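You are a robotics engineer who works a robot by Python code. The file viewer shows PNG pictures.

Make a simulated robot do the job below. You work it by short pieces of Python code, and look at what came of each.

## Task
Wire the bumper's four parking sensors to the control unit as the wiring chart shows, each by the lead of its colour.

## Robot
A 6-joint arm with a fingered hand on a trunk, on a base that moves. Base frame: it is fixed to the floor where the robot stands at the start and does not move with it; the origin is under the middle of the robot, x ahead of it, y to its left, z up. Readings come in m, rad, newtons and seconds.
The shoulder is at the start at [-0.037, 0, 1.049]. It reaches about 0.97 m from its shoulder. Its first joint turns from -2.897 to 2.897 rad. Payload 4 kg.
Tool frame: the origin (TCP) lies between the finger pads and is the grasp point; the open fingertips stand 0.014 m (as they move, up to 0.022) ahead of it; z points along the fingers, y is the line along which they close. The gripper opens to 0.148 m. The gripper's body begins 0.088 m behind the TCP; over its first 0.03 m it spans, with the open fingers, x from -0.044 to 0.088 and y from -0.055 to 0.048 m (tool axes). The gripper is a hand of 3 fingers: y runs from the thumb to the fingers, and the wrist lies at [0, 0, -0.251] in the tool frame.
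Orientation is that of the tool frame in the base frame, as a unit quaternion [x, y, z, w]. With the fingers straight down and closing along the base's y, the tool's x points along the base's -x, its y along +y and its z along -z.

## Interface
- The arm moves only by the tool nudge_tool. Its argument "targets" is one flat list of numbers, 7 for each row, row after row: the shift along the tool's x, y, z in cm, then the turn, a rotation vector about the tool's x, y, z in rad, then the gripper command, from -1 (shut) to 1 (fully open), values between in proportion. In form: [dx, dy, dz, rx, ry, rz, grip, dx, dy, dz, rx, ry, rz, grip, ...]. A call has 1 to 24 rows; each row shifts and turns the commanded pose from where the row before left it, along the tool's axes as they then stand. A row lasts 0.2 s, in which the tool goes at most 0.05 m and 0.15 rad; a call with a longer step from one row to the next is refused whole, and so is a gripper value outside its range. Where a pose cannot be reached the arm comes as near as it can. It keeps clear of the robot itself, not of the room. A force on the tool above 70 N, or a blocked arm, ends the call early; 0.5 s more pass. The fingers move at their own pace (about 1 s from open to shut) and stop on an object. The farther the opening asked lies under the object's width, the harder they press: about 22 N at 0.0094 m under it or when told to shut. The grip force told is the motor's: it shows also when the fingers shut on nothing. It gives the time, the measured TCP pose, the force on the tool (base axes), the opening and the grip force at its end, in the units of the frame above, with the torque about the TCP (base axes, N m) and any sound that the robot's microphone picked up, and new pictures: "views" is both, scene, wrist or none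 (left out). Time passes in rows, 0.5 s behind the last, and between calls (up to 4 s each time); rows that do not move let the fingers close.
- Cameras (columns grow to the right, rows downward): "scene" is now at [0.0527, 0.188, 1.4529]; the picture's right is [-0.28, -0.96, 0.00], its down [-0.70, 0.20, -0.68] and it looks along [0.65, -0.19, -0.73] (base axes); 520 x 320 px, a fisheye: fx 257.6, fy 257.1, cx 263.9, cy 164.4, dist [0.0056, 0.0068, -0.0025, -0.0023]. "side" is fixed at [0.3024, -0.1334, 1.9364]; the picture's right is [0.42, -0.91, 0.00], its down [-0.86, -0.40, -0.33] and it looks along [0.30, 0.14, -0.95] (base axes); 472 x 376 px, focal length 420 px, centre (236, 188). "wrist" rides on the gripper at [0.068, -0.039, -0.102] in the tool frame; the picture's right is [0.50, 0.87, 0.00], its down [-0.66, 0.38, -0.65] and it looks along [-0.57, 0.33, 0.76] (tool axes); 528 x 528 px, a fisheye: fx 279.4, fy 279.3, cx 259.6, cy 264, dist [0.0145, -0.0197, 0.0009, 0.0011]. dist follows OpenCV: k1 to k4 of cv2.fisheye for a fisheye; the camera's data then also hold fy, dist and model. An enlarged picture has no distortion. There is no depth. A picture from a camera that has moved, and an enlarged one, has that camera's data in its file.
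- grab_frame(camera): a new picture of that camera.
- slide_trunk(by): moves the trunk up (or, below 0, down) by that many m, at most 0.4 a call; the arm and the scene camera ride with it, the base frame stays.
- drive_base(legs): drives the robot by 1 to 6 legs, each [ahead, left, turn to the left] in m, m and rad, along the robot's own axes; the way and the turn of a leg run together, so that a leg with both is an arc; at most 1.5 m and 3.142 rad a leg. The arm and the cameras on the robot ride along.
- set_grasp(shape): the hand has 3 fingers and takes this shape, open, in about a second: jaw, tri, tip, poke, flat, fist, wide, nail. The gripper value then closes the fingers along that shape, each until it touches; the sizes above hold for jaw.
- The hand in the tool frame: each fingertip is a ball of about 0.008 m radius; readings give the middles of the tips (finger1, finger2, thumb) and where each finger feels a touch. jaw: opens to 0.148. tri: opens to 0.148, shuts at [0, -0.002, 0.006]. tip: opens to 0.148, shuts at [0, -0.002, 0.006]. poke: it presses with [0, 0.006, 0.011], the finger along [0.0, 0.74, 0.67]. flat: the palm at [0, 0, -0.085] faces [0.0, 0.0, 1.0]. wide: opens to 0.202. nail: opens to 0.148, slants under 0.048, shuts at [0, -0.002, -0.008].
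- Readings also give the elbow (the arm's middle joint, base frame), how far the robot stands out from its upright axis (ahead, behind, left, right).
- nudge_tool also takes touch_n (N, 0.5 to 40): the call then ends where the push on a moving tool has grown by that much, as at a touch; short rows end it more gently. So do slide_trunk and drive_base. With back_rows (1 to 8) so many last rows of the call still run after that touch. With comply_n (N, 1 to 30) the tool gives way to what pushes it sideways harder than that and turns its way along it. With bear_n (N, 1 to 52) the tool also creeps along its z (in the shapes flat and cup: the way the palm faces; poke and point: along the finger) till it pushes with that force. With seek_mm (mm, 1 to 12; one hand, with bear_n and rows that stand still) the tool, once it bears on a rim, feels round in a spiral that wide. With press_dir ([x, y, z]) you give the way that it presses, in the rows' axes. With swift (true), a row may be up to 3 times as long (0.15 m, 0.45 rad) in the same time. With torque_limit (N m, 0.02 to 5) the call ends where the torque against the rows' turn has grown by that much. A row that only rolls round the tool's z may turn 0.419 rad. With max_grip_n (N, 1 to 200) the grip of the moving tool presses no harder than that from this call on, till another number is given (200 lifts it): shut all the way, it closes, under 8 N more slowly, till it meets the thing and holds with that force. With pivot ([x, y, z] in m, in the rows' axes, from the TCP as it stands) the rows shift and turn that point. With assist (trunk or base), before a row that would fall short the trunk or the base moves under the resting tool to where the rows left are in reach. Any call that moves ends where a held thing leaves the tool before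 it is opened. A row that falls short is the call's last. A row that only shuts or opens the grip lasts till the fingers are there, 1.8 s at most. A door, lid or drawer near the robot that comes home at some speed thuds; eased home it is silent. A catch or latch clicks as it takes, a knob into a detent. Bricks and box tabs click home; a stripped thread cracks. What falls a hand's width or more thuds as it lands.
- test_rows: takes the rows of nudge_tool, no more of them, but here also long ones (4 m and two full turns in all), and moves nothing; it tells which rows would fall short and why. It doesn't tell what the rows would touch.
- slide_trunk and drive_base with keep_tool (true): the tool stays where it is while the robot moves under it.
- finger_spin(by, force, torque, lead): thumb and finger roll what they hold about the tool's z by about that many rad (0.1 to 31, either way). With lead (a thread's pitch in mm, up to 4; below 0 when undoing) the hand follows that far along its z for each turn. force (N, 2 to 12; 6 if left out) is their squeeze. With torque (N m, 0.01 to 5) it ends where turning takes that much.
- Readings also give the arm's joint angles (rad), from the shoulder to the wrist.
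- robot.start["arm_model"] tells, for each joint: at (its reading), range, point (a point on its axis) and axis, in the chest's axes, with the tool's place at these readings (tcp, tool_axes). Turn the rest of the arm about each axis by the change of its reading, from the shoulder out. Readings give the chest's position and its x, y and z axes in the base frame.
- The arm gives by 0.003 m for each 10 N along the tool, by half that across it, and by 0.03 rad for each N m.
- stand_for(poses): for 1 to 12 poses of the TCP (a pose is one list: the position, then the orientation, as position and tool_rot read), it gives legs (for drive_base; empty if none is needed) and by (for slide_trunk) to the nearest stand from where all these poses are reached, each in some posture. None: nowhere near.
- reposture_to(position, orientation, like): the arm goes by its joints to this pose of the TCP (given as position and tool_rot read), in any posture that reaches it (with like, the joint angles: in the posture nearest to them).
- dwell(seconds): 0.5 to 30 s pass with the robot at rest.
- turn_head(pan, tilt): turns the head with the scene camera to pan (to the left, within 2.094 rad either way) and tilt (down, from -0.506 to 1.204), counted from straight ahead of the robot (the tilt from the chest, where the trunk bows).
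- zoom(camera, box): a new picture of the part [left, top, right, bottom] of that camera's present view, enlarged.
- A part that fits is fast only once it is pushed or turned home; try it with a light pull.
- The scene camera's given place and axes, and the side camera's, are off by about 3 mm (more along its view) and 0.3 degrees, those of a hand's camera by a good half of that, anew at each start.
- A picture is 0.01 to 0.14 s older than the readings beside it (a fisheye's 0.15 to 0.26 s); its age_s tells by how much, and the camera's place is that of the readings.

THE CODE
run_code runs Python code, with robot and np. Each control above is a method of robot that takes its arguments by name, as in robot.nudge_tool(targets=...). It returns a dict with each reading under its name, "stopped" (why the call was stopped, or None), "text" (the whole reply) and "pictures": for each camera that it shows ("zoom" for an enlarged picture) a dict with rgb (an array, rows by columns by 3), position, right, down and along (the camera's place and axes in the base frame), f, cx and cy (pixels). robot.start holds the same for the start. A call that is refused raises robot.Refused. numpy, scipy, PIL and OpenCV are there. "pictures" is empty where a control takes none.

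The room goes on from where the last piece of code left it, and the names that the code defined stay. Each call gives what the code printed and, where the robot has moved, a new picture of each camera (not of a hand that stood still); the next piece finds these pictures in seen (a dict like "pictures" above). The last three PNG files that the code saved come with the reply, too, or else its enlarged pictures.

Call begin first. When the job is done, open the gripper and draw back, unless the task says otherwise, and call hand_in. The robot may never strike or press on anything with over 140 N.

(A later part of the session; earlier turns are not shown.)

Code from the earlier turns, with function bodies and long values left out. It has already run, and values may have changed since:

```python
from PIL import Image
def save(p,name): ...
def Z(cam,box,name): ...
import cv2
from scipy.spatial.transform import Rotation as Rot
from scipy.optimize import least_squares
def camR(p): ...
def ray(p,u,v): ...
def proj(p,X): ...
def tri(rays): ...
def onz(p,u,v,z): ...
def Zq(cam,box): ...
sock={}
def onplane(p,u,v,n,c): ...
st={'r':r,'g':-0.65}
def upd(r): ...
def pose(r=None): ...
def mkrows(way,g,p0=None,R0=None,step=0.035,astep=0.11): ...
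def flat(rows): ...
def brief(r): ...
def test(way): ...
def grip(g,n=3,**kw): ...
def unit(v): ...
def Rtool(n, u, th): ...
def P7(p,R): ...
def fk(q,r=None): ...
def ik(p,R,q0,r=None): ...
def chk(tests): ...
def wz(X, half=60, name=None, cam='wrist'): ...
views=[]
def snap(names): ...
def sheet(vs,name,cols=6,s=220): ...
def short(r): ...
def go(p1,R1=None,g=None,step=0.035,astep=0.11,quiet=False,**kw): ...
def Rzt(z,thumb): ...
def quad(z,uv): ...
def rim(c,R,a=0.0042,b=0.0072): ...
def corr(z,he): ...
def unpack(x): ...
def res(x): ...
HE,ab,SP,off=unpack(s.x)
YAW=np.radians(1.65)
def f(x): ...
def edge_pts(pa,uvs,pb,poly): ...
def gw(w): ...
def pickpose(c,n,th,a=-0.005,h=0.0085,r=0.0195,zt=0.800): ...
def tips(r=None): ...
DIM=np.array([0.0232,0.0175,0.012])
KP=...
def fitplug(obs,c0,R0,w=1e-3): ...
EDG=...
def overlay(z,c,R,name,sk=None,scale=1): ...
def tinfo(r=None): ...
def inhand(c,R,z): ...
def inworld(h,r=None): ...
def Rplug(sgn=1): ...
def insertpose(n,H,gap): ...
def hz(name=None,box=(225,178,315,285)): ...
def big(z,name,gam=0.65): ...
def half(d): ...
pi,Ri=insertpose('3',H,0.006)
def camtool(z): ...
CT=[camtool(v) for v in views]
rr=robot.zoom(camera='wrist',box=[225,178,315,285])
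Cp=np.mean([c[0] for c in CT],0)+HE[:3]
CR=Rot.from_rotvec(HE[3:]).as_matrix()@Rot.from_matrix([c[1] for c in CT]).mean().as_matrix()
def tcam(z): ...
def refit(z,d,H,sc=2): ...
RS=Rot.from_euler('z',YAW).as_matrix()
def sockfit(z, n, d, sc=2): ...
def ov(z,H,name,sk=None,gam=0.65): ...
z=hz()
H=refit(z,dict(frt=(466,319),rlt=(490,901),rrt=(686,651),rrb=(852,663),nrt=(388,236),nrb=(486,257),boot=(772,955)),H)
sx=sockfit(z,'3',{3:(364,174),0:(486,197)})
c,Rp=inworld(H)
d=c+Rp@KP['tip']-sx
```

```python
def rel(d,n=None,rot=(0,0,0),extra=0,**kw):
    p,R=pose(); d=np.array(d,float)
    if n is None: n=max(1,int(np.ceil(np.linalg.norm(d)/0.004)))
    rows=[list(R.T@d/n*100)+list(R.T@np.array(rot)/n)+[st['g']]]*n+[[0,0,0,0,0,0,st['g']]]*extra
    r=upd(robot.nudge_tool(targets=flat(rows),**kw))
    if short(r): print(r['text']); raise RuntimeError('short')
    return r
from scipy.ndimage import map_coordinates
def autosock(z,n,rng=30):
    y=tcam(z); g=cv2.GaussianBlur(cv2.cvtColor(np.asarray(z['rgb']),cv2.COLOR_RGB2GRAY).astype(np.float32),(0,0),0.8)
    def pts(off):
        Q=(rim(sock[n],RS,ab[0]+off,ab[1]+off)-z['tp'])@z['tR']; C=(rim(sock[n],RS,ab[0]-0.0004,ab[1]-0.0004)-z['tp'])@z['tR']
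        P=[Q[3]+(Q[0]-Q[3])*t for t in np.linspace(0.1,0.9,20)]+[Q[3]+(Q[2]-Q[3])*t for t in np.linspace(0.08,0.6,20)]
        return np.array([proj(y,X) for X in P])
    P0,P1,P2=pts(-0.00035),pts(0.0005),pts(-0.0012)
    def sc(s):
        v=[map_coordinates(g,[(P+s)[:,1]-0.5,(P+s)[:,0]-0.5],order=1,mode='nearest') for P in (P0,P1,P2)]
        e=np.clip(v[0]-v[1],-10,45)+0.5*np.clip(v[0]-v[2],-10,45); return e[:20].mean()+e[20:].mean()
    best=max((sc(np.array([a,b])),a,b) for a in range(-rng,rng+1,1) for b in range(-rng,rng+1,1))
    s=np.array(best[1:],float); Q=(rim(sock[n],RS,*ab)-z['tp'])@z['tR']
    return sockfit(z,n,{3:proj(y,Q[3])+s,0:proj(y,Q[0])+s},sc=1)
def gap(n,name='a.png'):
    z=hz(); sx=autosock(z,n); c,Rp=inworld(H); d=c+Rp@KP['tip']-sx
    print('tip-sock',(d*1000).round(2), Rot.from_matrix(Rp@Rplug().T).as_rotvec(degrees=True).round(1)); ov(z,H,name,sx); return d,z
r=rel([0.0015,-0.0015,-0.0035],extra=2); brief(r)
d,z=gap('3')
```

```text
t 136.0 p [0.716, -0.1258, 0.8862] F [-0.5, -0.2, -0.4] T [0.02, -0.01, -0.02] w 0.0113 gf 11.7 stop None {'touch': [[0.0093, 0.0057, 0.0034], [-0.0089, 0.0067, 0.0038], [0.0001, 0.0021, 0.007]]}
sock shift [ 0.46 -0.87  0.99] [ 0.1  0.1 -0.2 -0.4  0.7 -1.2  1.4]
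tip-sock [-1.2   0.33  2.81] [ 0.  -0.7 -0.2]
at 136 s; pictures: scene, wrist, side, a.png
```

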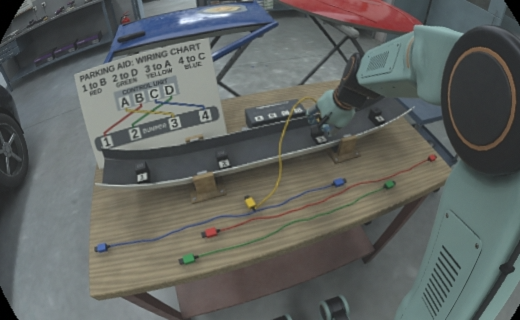

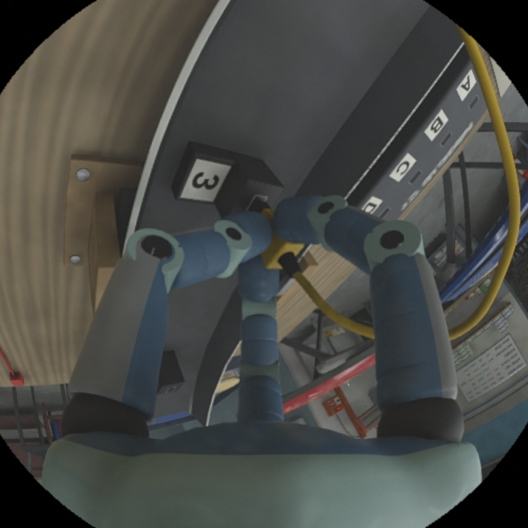

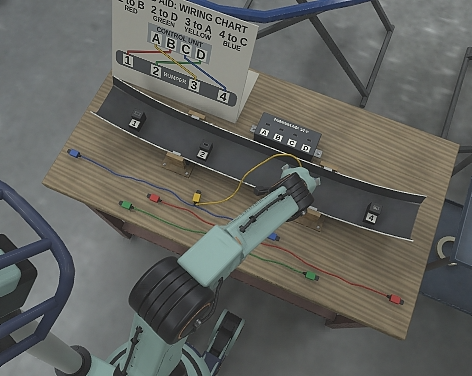

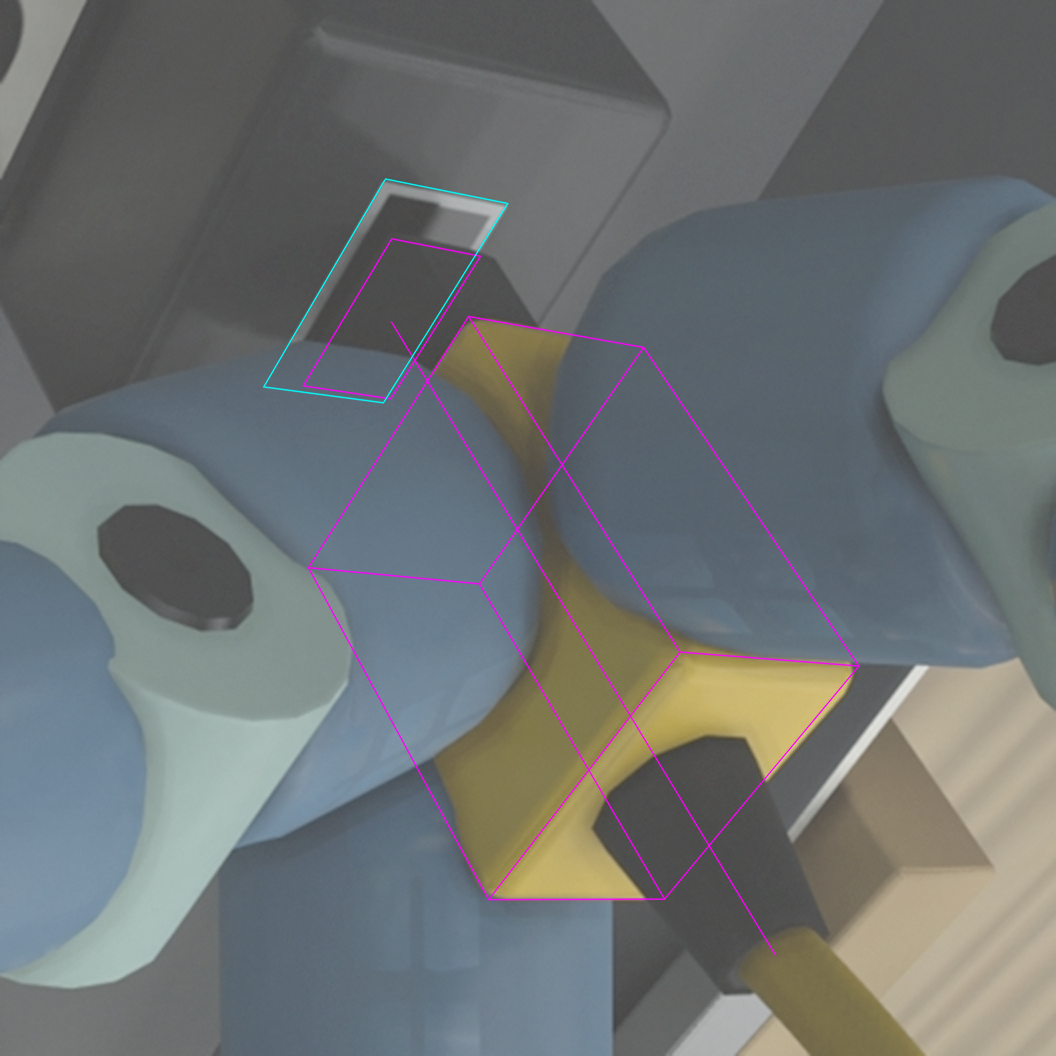

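```python
r=rel([0.0012,-0.0003,-0.0015],extra=1)
d,z=gap('3','a.png')
r=rel([-d[0],-d[1],0],extra=0)
r=rel([0,0,-0.006],n=8,touch_n=3); brief(r)
d,z=gap('3','b.png')
```

```text
sock shift [ 0.1  -1.71  1.13] [ 0.1  0.2 -0.  -0.6  0.1 -2.4  1.6]
tip-sock [ 1.41 -1.49  0.36] [ 0.1 -0.6 -0.2]
t 138.8 p [0.7173, -0.1259, 0.8804] F [0.2, -0.1, 1.4] T [0.02, -0.04, 0.02] w 0.0117 gf 12.5 stop stopped in row 7: the force on the tool changed by as much as was asked; the commanded pose now lies on the row's line, as far along as the tool got {'touch': [[0.0085, 0.0073, 0.0035], [-0.0093, 0.0064, 0.0038], [0.0002, 0.0032, 0.0066]]}
sock shift [ 0.37 -0.53  0.73] [ 0.1  0.1 -0.1 -0.3  0.5 -0.8  1. ]
tip-sock [ 0.19 -0.11 -2.73] [ 0.  -0.7 -0.2]
at 139 s; pictures: scene, wrist, side, a.png, b.png
```

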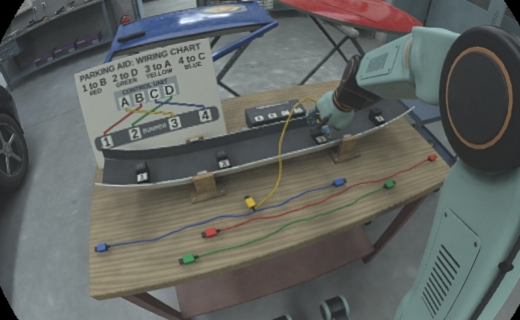

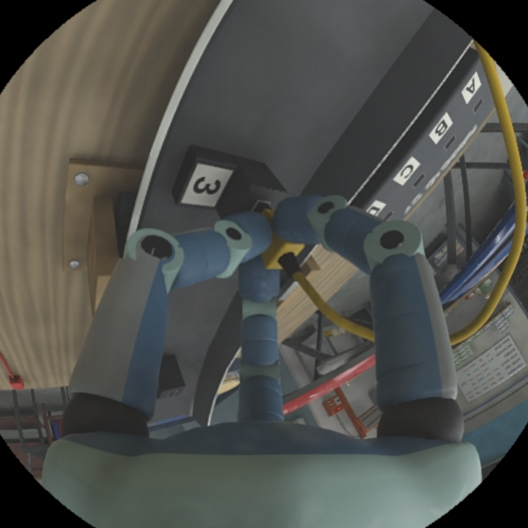

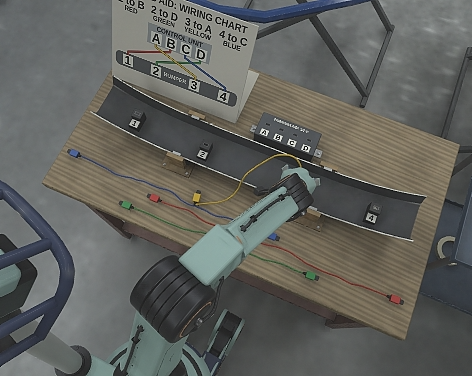

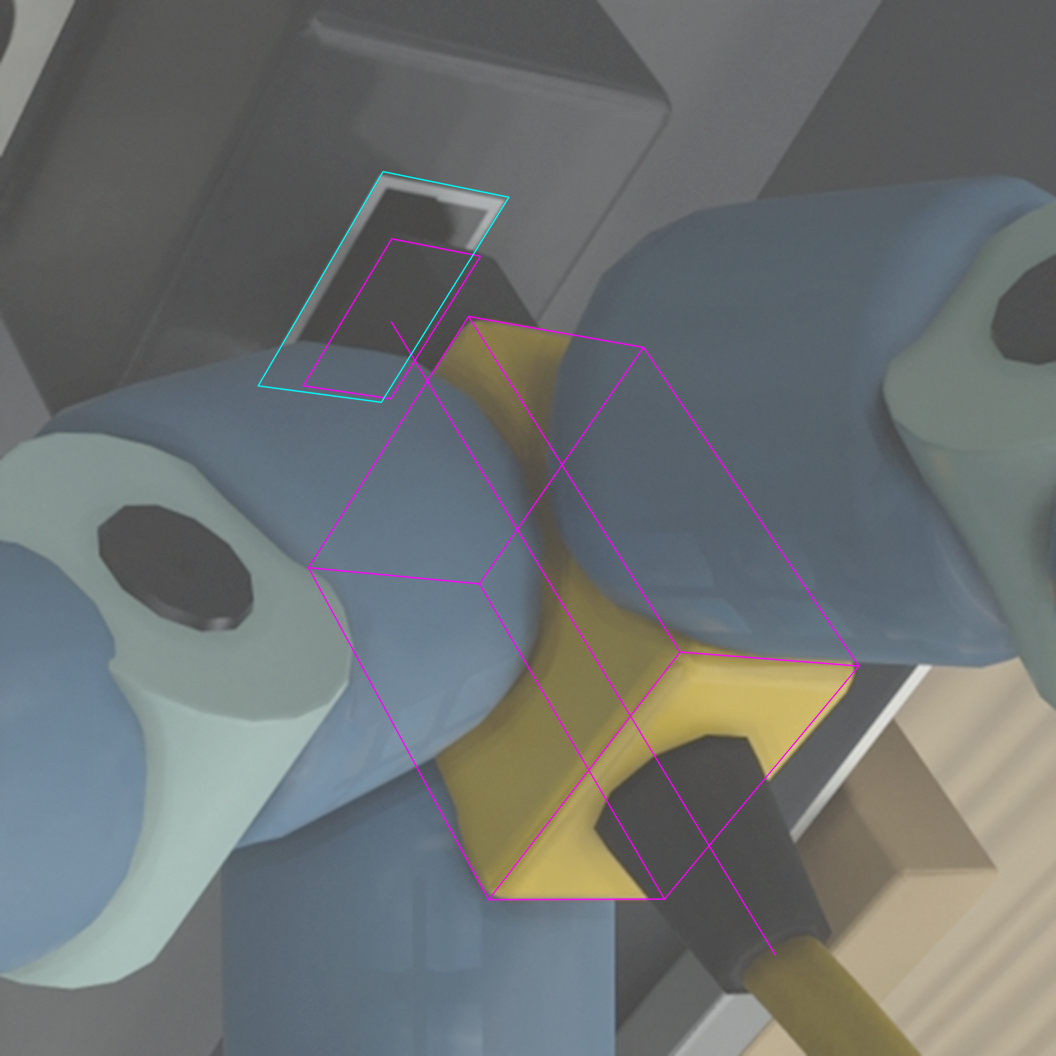

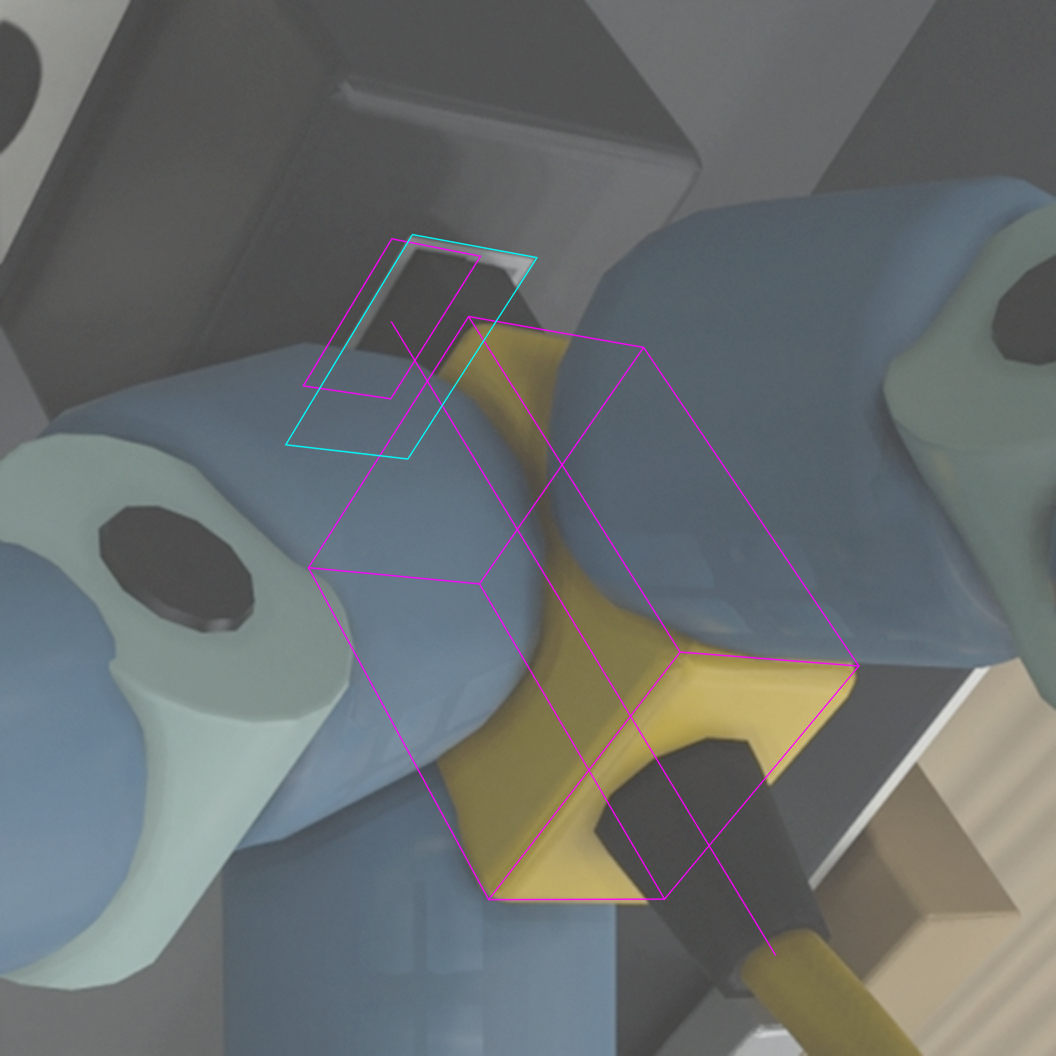

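```python
for i in range(3):
    r=rel([0,0,-0.002],n=3,extra=2,touch_n=10); brief(r); print(r.get('mean force'),r['fingertips'])
    if r['stopped'] or r['wrist_force'][2]>10: break
d,z=gap('3','b.png')
```

```text
t 140.0 p [0.7173, -0.1255, 0.8802] F [0.4, -1.4, 4.3] T [-0.02, -0.04, -0.05] w 0.0111 gf 12.3 stop None {'touch': [[0.0088, 0.0072, 0.0039], [-0.0089, 0.0077, 0.0032], [0.0002, 0.0016, 0.0079]]}
[-0.08, -1.33, 4.01] [[0.0136, 0.0065, 0.0038], [-0.0143, 0.0072, 0.0043], [-0.0001, -0.0041, 0.0036]]
t 141.2 p [0.7174, -0.1257, 0.8795] F [-0.5, 0.1, 3.9] T [-0.02, -0.01, 0.02] w 0.011 gf 11.9 stop None {'touch': [[0.0094, 0.0071, 0.0041], [-0.0091, 0.007, 0.0042], [-0.0004, 0.0019, 0.0066]]}
[-0.37, -0.54, 4.0] [[0.0136, 0.0065, 0.0038], [-0.0143, 0.0072, 0.0043], [-0.0001, -0.0041, 0.0036]]
t 142.4 p [0.7161, -0.1261, 0.8776] F [-0.3, -0.4, 5.4] T [0.02, -0.06, 0.02] w 0.0111 gf 12.4 stop None {'touch': [[0.0099, 0.0079, 0.004], [-0.0095, 0.0072, 0.0037], [0.0005, 0.002, 0.0073]]}
[-0.68, 0.46, 5.4] [[0.0136, 0.0065, 0.0038], [-0.0143, 0.0072, 0.0043], [-0.0002, -0.0035, 0.0034]]
sock shift [ 0.38 -0.67  0.87] [ 0.1  0.1 -0.1 -0.3  0.5 -1.   1.2]
tip-sock [-0.9  -0.12 -5.62] [ 0.1 -1.  -0.1]
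at 142 s; pictures: scene, wrist, side, b.png
```

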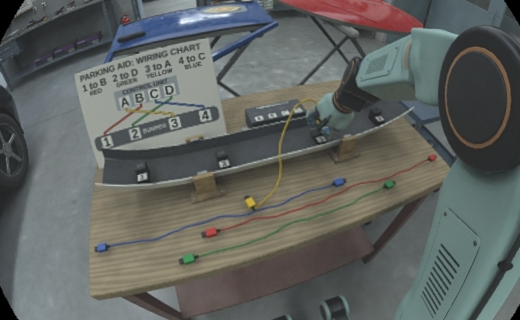

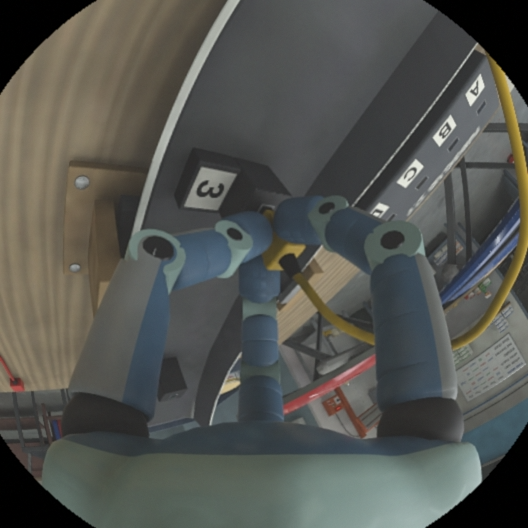

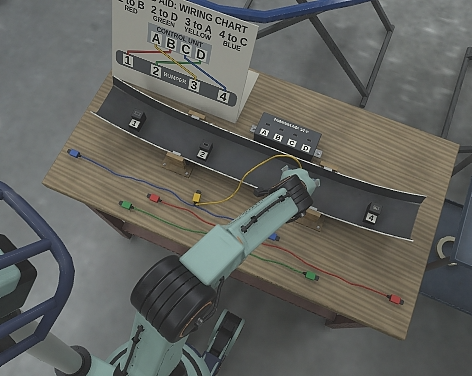

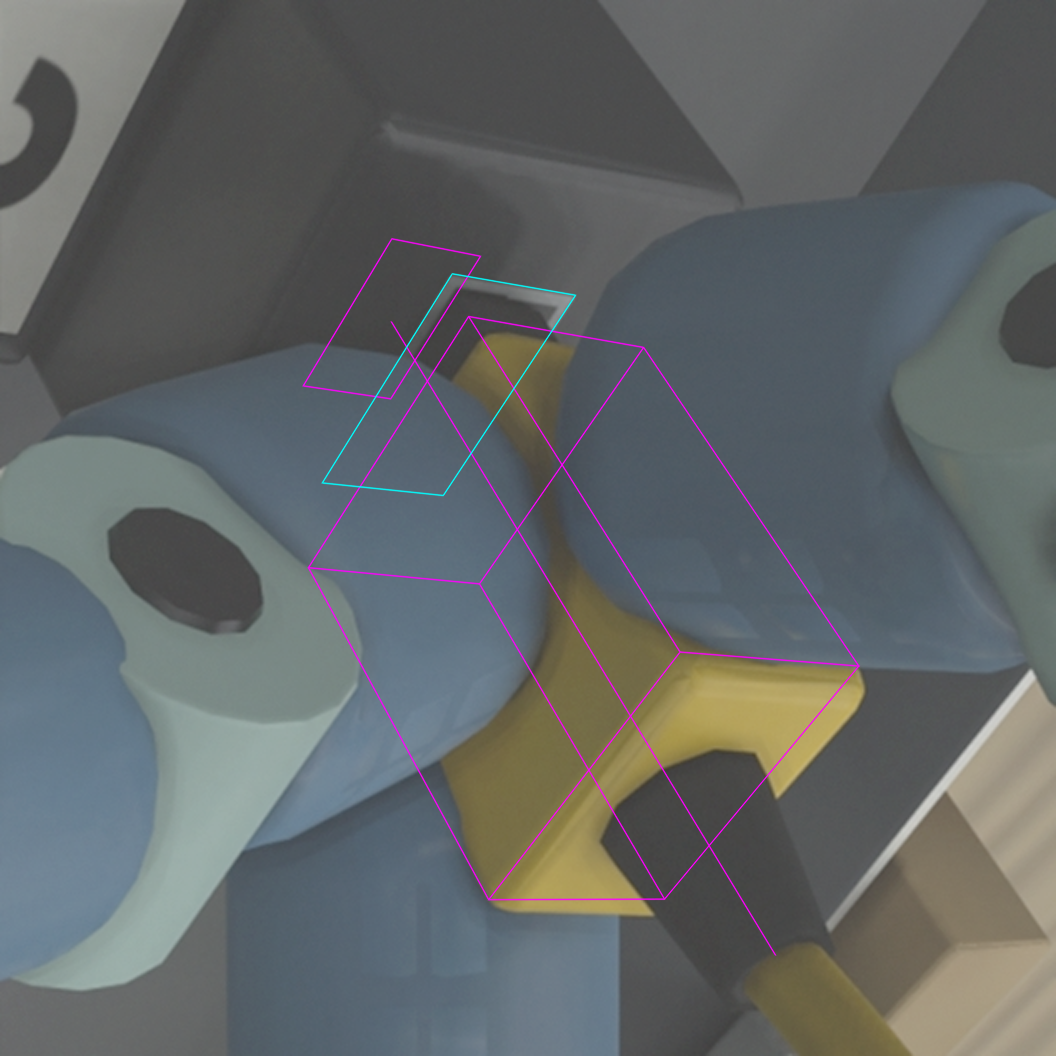

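```python
def extra(r):
    std=set(robot.start.keys())|{'mean force','touch',"joints allow a turn about the tool's z of"}
    return {k:v for k,v in r.items() if k not in std}
for i in range(5):
    r=rel([0,0,-0.002],n=3,extra=2,touch_n=10); print(r['position'],r.get('mean force'),r['fingertips'],r['stopped'],extra(r))
    if r['stopped'] or r['wrist_force'][2]>13 or extra(r): break
z=hz(); ov(z,H,'b.png','3'); z2=wz(sock['3']+[0,0,0.01],22,'c.png',cam='scene')
```

```text
[0.7172, -0.1263, 0.8761] [-0.98, -0.71, 7.96] [[0.0136, 0.0065, 0.0038], [-0.0143, 0.0072, 0.0043], [-0.0002, -0.0035, 0.0034]] None {}
[0.7171, -0.1257, 0.8751] [-0.94, 0.42, 9.14] [[0.0136, 0.0065, 0.0038], [-0.0143, 0.0072, 0.0043], [-0.0002, -0.0035, 0.0034]] None {}
[0.7177, -0.1257, 0.8753] [-2.05, -1.15, 10.73] [[0.0136, 0.0065, 0.0038], [-0.0143, 0.0072, 0.0043], [-0.0002, -0.0035, 0.0034]] None {}
[0.717, -0.1255, 0.8711] [-1.76, 0.4, 8.88] [[0.0136, 0.0065, 0.0038], [-0.0143, 0.0072, 0.0043], [-0.0002, -0.0035, 0.0034]] None {'heard': 'snap'}
at 147 s; pictures: scene, wrist, side, b.png, c.png
```

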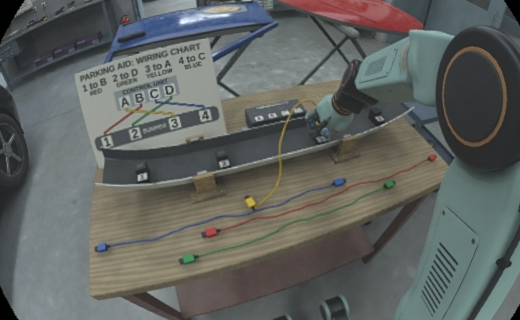

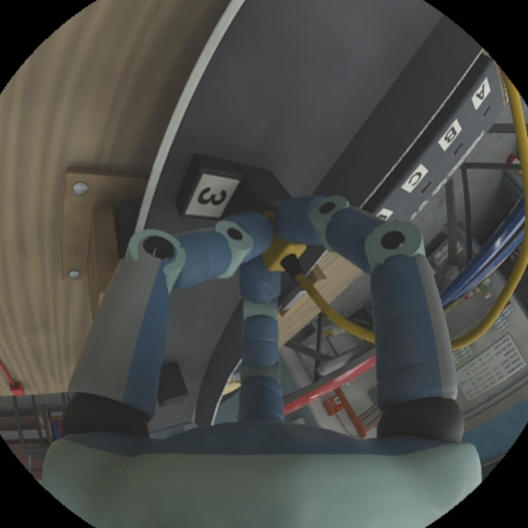

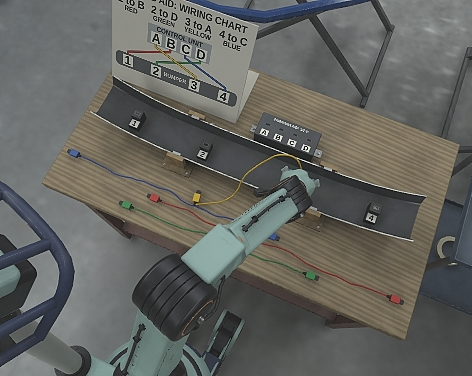

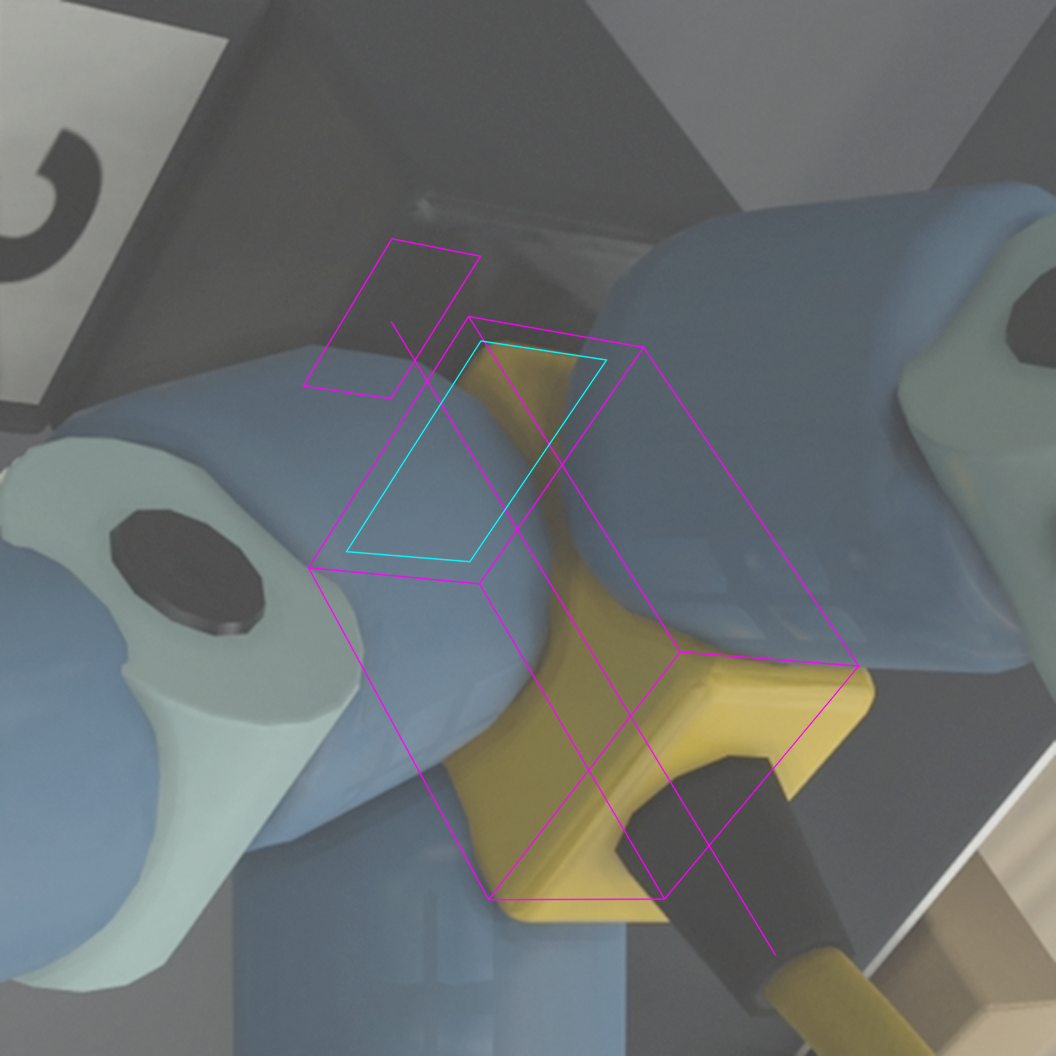

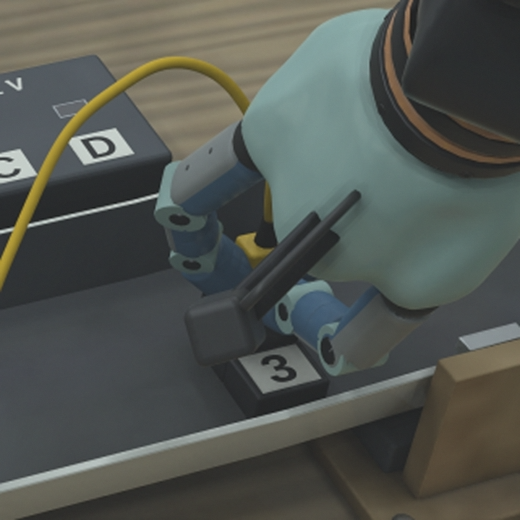

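```python
for i in range(2):
    r=rel([0,0,-0.0015],n=2,extra=2); print(r['position'],r.get('mean force'),r['stopped'],extra(r))
print('pull')
for i in range(8):
    r=rel([0,0,0.0015],n=2,extra=2); print(r['position'],r.get('mean force'),r['stopped'],extra(r))
    if r['mean force'][2]<-2.5: break
z=hz(); ov(z,H,'b.png','3')
```

```text
[0.7165, -0.1253, 0.8699] [-1.84, -0.58, 10.88] None {}
[0.718, -0.1254, 0.8688] [-2.1, -1.32, 13.84] None {}
pull
[0.7179, -0.1255, 0.869] [-1.95, 0.42, 12.69] None {}
[0.716, -0.1259, 0.8704] [-2.41, -1.23, 8.74] None {}
[0.716, -0.126, 0.8706] [-1.21, 0.1, 6.92] None {}
[0.7175, -0.1246, 0.8701] [-1.2, 0.44, 3.05] None {}
[0.7175, -0.1261, 0.8717] [-0.67, -1.57, -0.88] None {}
[0.7184, -0.1265, 0.8719] [-1.13, 0.55, -2.91] None {}
at 155 s; pictures: scene, wrist, side, b.png
```

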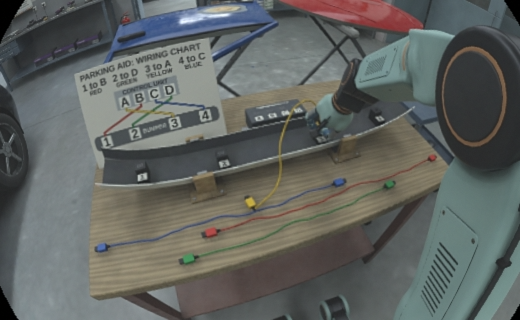

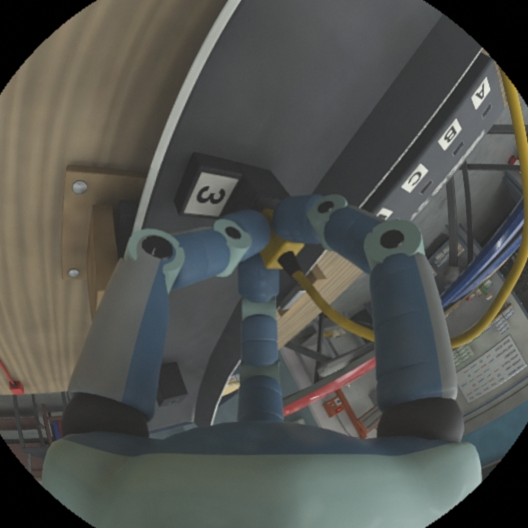

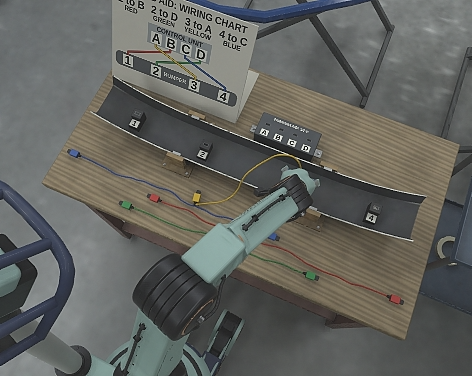

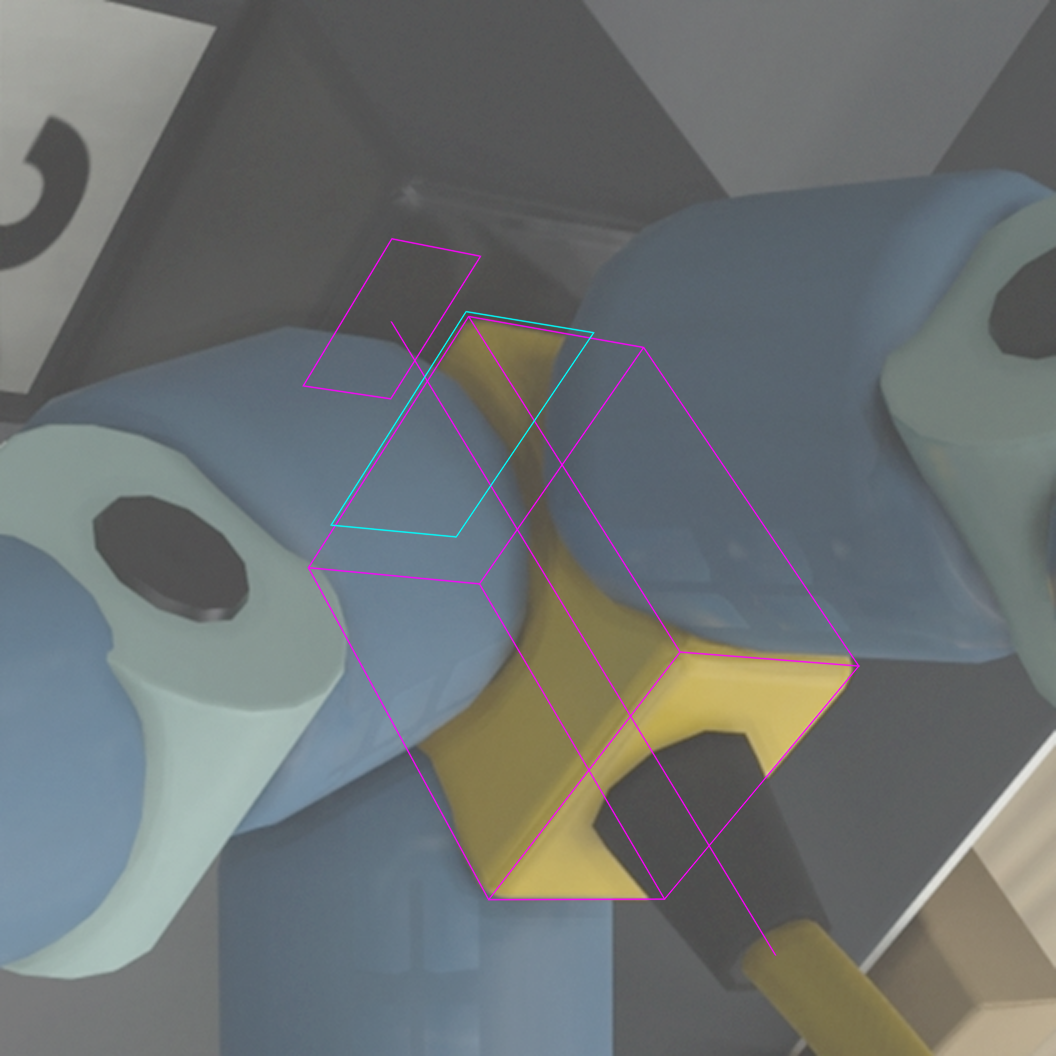

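```python
r=rel([0,0,-0.002],n=2,extra=1)
r=grip(gw(0.022),n=2); brief(r)
p,R=pose()
r=rel([-0.004,0,0.006],n=2); 
r=grip(gw(0.032),n=1)
r=go(p+[-0.045,0,0.035],R,step=0.012,touch_n=4)
z=wz(sock['3']+[0,0,0.01],50,'a.png')
go([0.60,-0.13,0.98],R,quiet=True)
z2=wz(sock['3']+[0,0,0.01],22,'b.png',cam='scene')
z3=wz([0.6,0.08,0.806],25,'c.png',cam='scene')
```

```text
t 157.0 p [0.7187, -0.1267, 0.8703] F [0.8, 0.8, 2.2] T [-0.01, -0.01, 0.0] w 0.0157 gf 0.1 stop None {'touch': [[0.01, 0.0071, 0.0056], [-0.0081, 0.0077, 0.0048], [0.0007, -0.0093, 0.0126]]}
t 161.4 p [0.6736, -0.1256, 0.9057] F [0.8, 0.0, -0.3] T [0.0, -0.01, 0.01] w 0.0318 gf 0.1 stop None {}
   err mm [-0.1  1.1  0.4] deg 0.0 q [0.34, 0.003, 0.0, 1.939, 0.442, 0.543, -0.644]
at 162 s; pictures: scene, wrist, side, a.png, b.png, c.png
```

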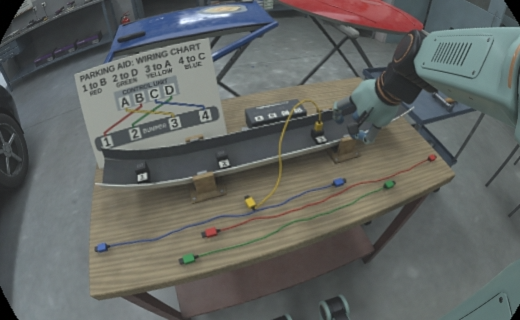

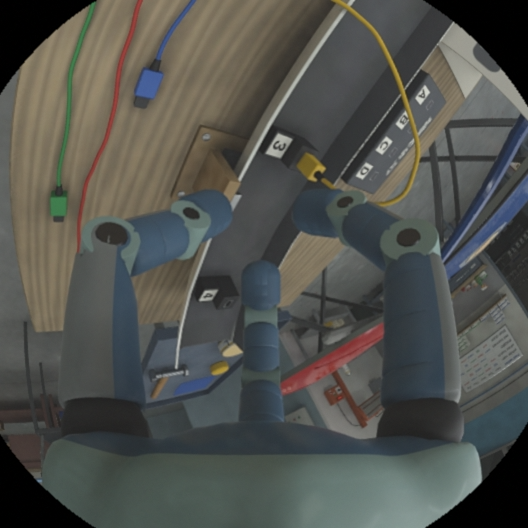

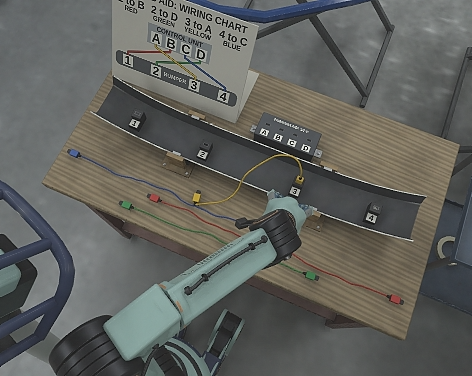

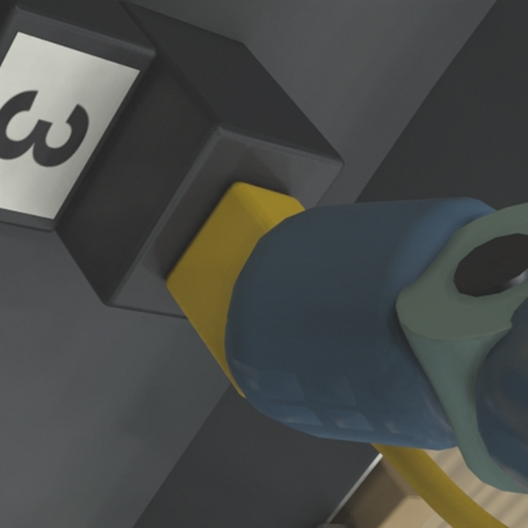

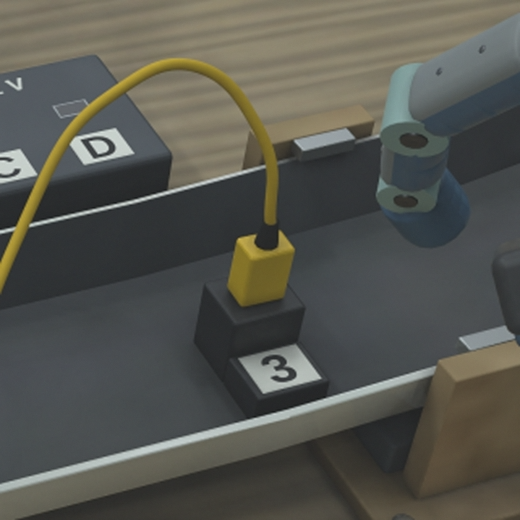

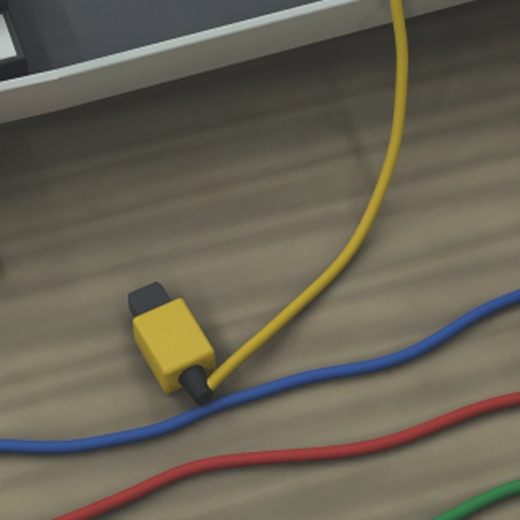

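```python
from scipy.spatial import ConvexHull
def cmask(rgb,col):
    h,s,v=cv2.split(cv2.cvtColor(np.asarray(rgb),cv2.COLOR_RGB2HSV).astype(int))
    if col=='y': m=(h>=17)&(h<=32)&(s>150)&(v>50)
    if col=='r': m=((h<=6)|(h>=170))&(s>120)&(v>45)
    if col=='g': m=(h>=50)&(h<=78)&(s>100)&(v>35)
    if col=='b': m=(h>=108)&(h<=122)&(s>120)&(v>45)
    return m.astype(np.uint8)
BOX=np.array([[a,b,c] for a in(1,-1) for b in(1,-1) for c in(1,-1)])
def bodymask(z,col,X):
    y=corr(z,HE) if z['cam']=='wrist' else z
    pxmm=z['f']/np.linalg.norm(np.array(y['position'])-X)/1000
    k=int(pxmm*6.5)|1; m=cmask(z['rgb'],col)
    m0=cv2.morphologyEx(m,cv2.MORPH_OPEN,cv2.getStructuringElement(cv2.MORPH_ELLIPSE,(k,k)))
    n,lab,stt,cen=cv2.connectedComponentsWithStats(m0); uv=proj(y,X)
    i=min((np.linalg.norm(cen[i]-uv),i) for i in range(1,n))[1]
    k2=int(pxmm*3)|1
    mm=cv2.dilate((lab==i).astype(np.uint8),cv2.getStructuringElement(cv2.MORPH_ELLIPSE,(k2,k2)))&m
    return y,mm,pxmm
DIRS=np.array([[np.cos(t),np.sin(t)] for t in np.linspace(0,2*np.pi,48,endpoint=False)])
def silfit(zs,col,c0,yaw0,free=False,roll0=0,zc=0.8062):
    D=[]
    for z in zs:
        y,m,pxmm=bodymask(z,col,c0); P=np.argwhere(m)[:,::-1]+0.5; D.append((y,(P@DIRS.T).max(0)+0.5,pxmm))
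    rr=0.0011
    def mk(x): return x[:3],Rot.from_euler('xyz',[x[4],x[5],x[3]]).as_matrix()
    def f(x):
        c,R=mk(x); o=[]
        for y,sup,pxmm in D:
            Q=np.array([proj(y,c+R@(b*(DIM/2-rr))) for b in BOX]); o.append(((Q@DIRS.T).max(0)+rr*1000*pxmm-sup)/pxmm)
        w=0.05 if free else 30
        return np.r_[np.concatenate(o),(x[2]-zc)*1000*(0.05 if free else 5),(x[4]-roll0)*w,x[5]*w]
    s=least_squares(f,np.r_[c0,yaw0,roll0,0],x_scale=[1e-3]*3+[0.05]*3,loss='soft_l1',f_scale=0.3)
    c,R=mk(s.x); print('plug',c,'yaw,roll,pitch',np.degrees(s.x[3:]).round(1),'rms mm',np.sqrt(np.mean(s.fun**2)).round(2)); return c,R
c,Rp=silfit([z3],'y',np.array([0.59,0.1,0.806]),0.4)
go([0.56,0.0,0.99],Rzt([0.3,0.1,-1],[0.3,-1,0]),g=0.0,quiet=True)
go(c+[-0.02,0.01,0.085],Rzt([0.3,0.1,-1],[1,-0.6,0]))
z=wz(c,60)
pc,pR=silfit([z],'y',c,0.4); overlay(z,pc,pR,'a.png',scale=2)
```

```text
plug [0.5782 0.1171 0.8062] yaw,roll,pitch [ 9.  -0.  11.5] rms mm 0.91
t 168.3 p [0.5562, 0.1259, 0.8867] F [0.6, 0.3, 0.1] T [0.0, 0.03, -0.02] w 0.0733 gf 0.0 stop None {}
   err mm [-2.0351 -1.1864 -4.496 ] deg 0.17 q [-0.34, -0.171, 0.0, 2.157, -0.124, 0.639, -2.171]
plug [0.5814 0.117  0.8062] yaw,roll,pitch [10.8 -0.3 -0.1] rms mm 0.29
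at 168 s; pictures: scene, wrist, side, a.png
```

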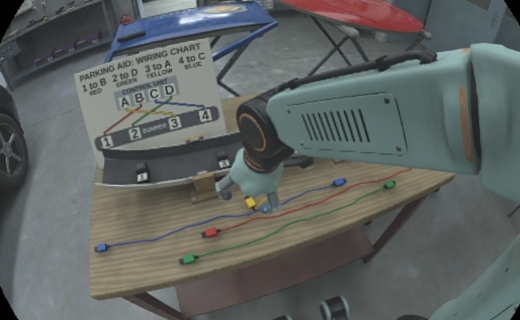

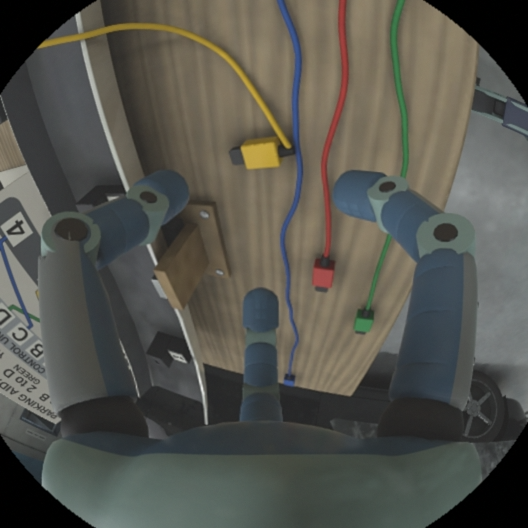

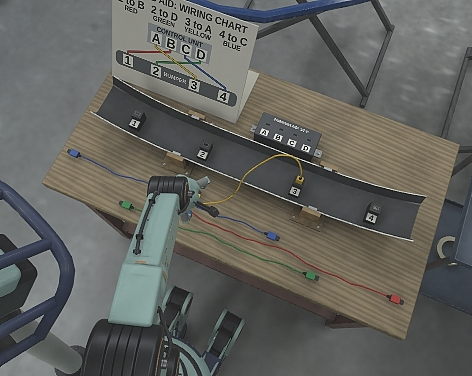

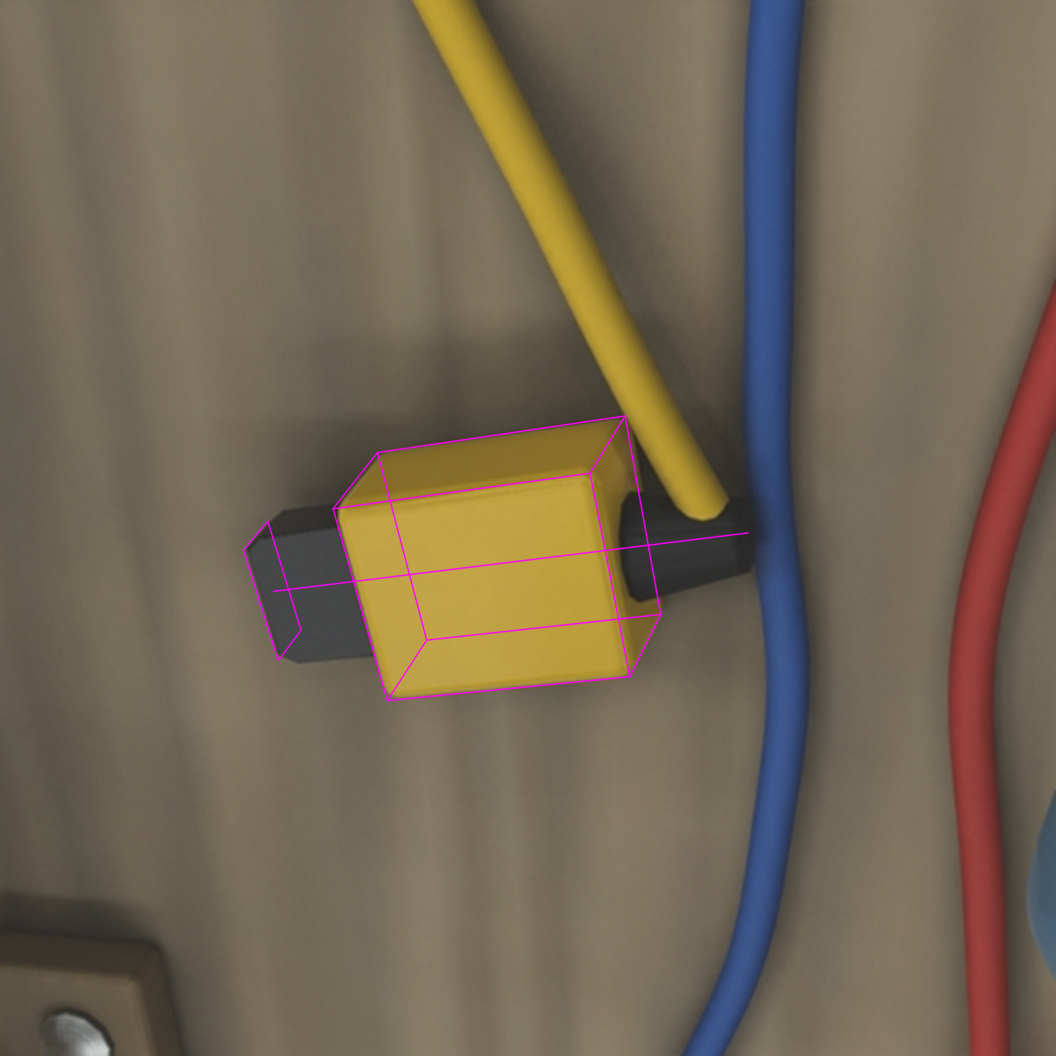

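```python
def path_q(way,q=None,n=10):
    q=np.array(st['r']['joint angles']) if q is None else q; p0,R0=pose(); out=[]
    for p1,R1 in way:
        rv=Rot.from_matrix(R0.T@R1).as_rotvec(); m=9
        for s in np.arange(1,n+1)/n:
            q,e=ik(p0+(np.array(p1)-p0)*s,R0@Rot.from_rotvec(rv*s).as_matrix(),q); m=min(m,abs(q[5]))
        print(q.round(2),round(e,4),'min|q5|',round(m,2)); p0,R0=np.array(p1),R1
pk,Rk=pickpose(pc,pR[:,0],30,a=0.004,r=0.019)
n2=np.array([np.cos(1.4),np.sin(1.4),0])
pk2,Rk2=pickpose([0.59,0.125,0],n2,30,a=0.004,r=0.019)
pk3,Rk3=pickpose([0.59,0.125,0],n2,55)
path_q([(pk+[0,0,0.04],Rk),(pk,Rk),(pk2,Rk2),(pk3,Rk3)])
```

```text
[-0.32 -0.13  0.    2.29 -0.47  0.28 -2.62] 0.0 min|q5| 0.28
[-0.31 -0.05  0.    2.33 -0.78  0.17 -2.3 ] 0.0 min|q5| 0.17
[-0.03  0.13  0.    2.05  0.76  0.79 -5.08] 0.0 min|q5| 0.12
[ 0.21  0.26  0.    2.11  1.23  1.11 -5.67] 0.0 min|q5| 0.81
at 168 s; pictures: none, as the robot has not moved
```

```python
Rpu=Rzt([0.25,0.5,-1],[-0.25,-1,0])
go(pc+[-0.02,0.0,0.1],Rpu,g=gw(0.04),quiet=True); grip(gw(0.04))
TB=np.array([0,-0.031,0.005])  # thumb ball centre in tool
b0=pc+pR@np.array([0.0195,-0.019,0]); b0[2]=0.8095
go(b0+[0,0,0.02]-Rpu@TB,Rpu,step=0.015,touch_n=3); print(tips())
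z=wz(pc,70,'a.png'); z2=wz(pc,30,'b.png',cam='scene')
```

```text
t 175.2 p [0.609, 0.1269, 0.8476] F [-0.2, 0.4, -0.1] T [0.0, 0.05, 0.0] w 0.0385 gf 0.0 stop None {}
   err mm [ 1.113   0.2278 -0.9232] deg 0.23 q [-0.047, 0.038, 0.0, 2.07, 0.73, 0.677, -1.866]
[[0.5894 0.1473 0.8462]
 [0.6367 0.1352 0.8519]
 [0.6061 0.1058 0.8292]]
at 175 s; pictures: scene, wrist, side, a.png, b.png
```

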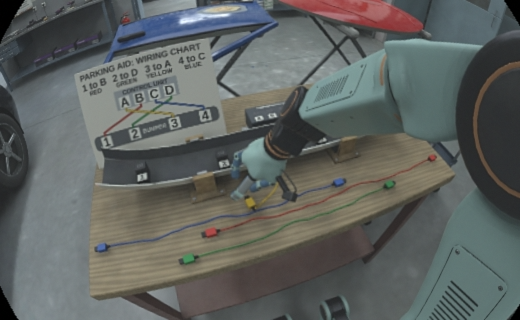

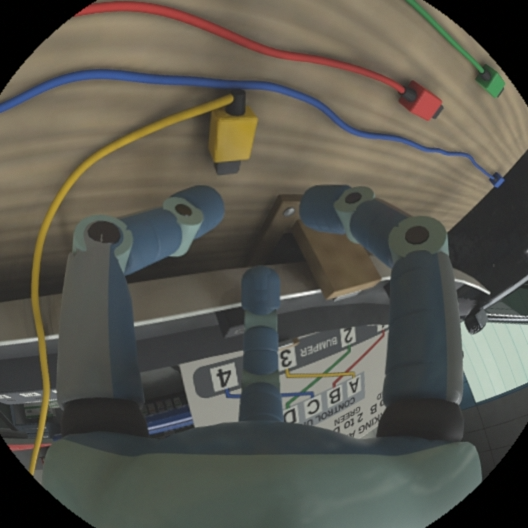

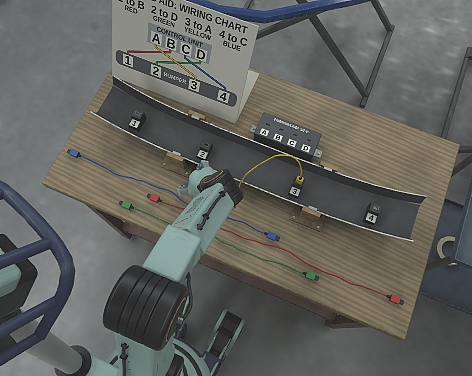

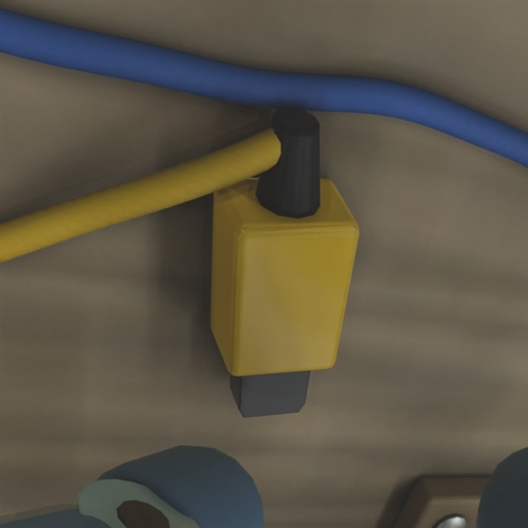

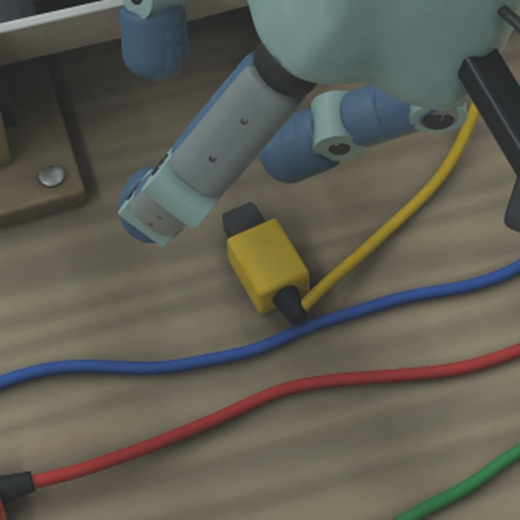

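```python
r=go(b0-Rpu@TB,Rpu,step=0.005,touch_n=2)
cor=pc+pR@np.array([-0.012,0,0])
for a in [18,32,46]:
    b=cor+Rot.from_euler('z',a,degrees=True).apply(b0-cor); b[2]=0.8098
    r=go(b-Rpu@TB,Rpu,step=0.003,touch_n=3,quiet=True)
    if r['stopped']: break
print(tips())
z=wz(pc,70,'a.png'); z2=wz(pc,30,'b.png',cam='scene')
```

```text
t 176.4 p [0.6091, 0.1246, 0.8301] F [0.0, 0.1, -0.5] T [0.01, 0.01, -0.02] w 0.0385 gf 0.0 stop None {}
   err mm [ 1.213  -2.0722  1.5768] deg 0.53 q [-0.047, 0.073, 0.0, 2.089, 0.775, 0.642, -1.911]
[[0.5864 0.1763 0.8257]
 [0.6337 0.1645 0.8314]
 [0.6034 0.1349 0.8086]]
at 180 s; pictures: scene, wrist, side, a.png, b.png
```

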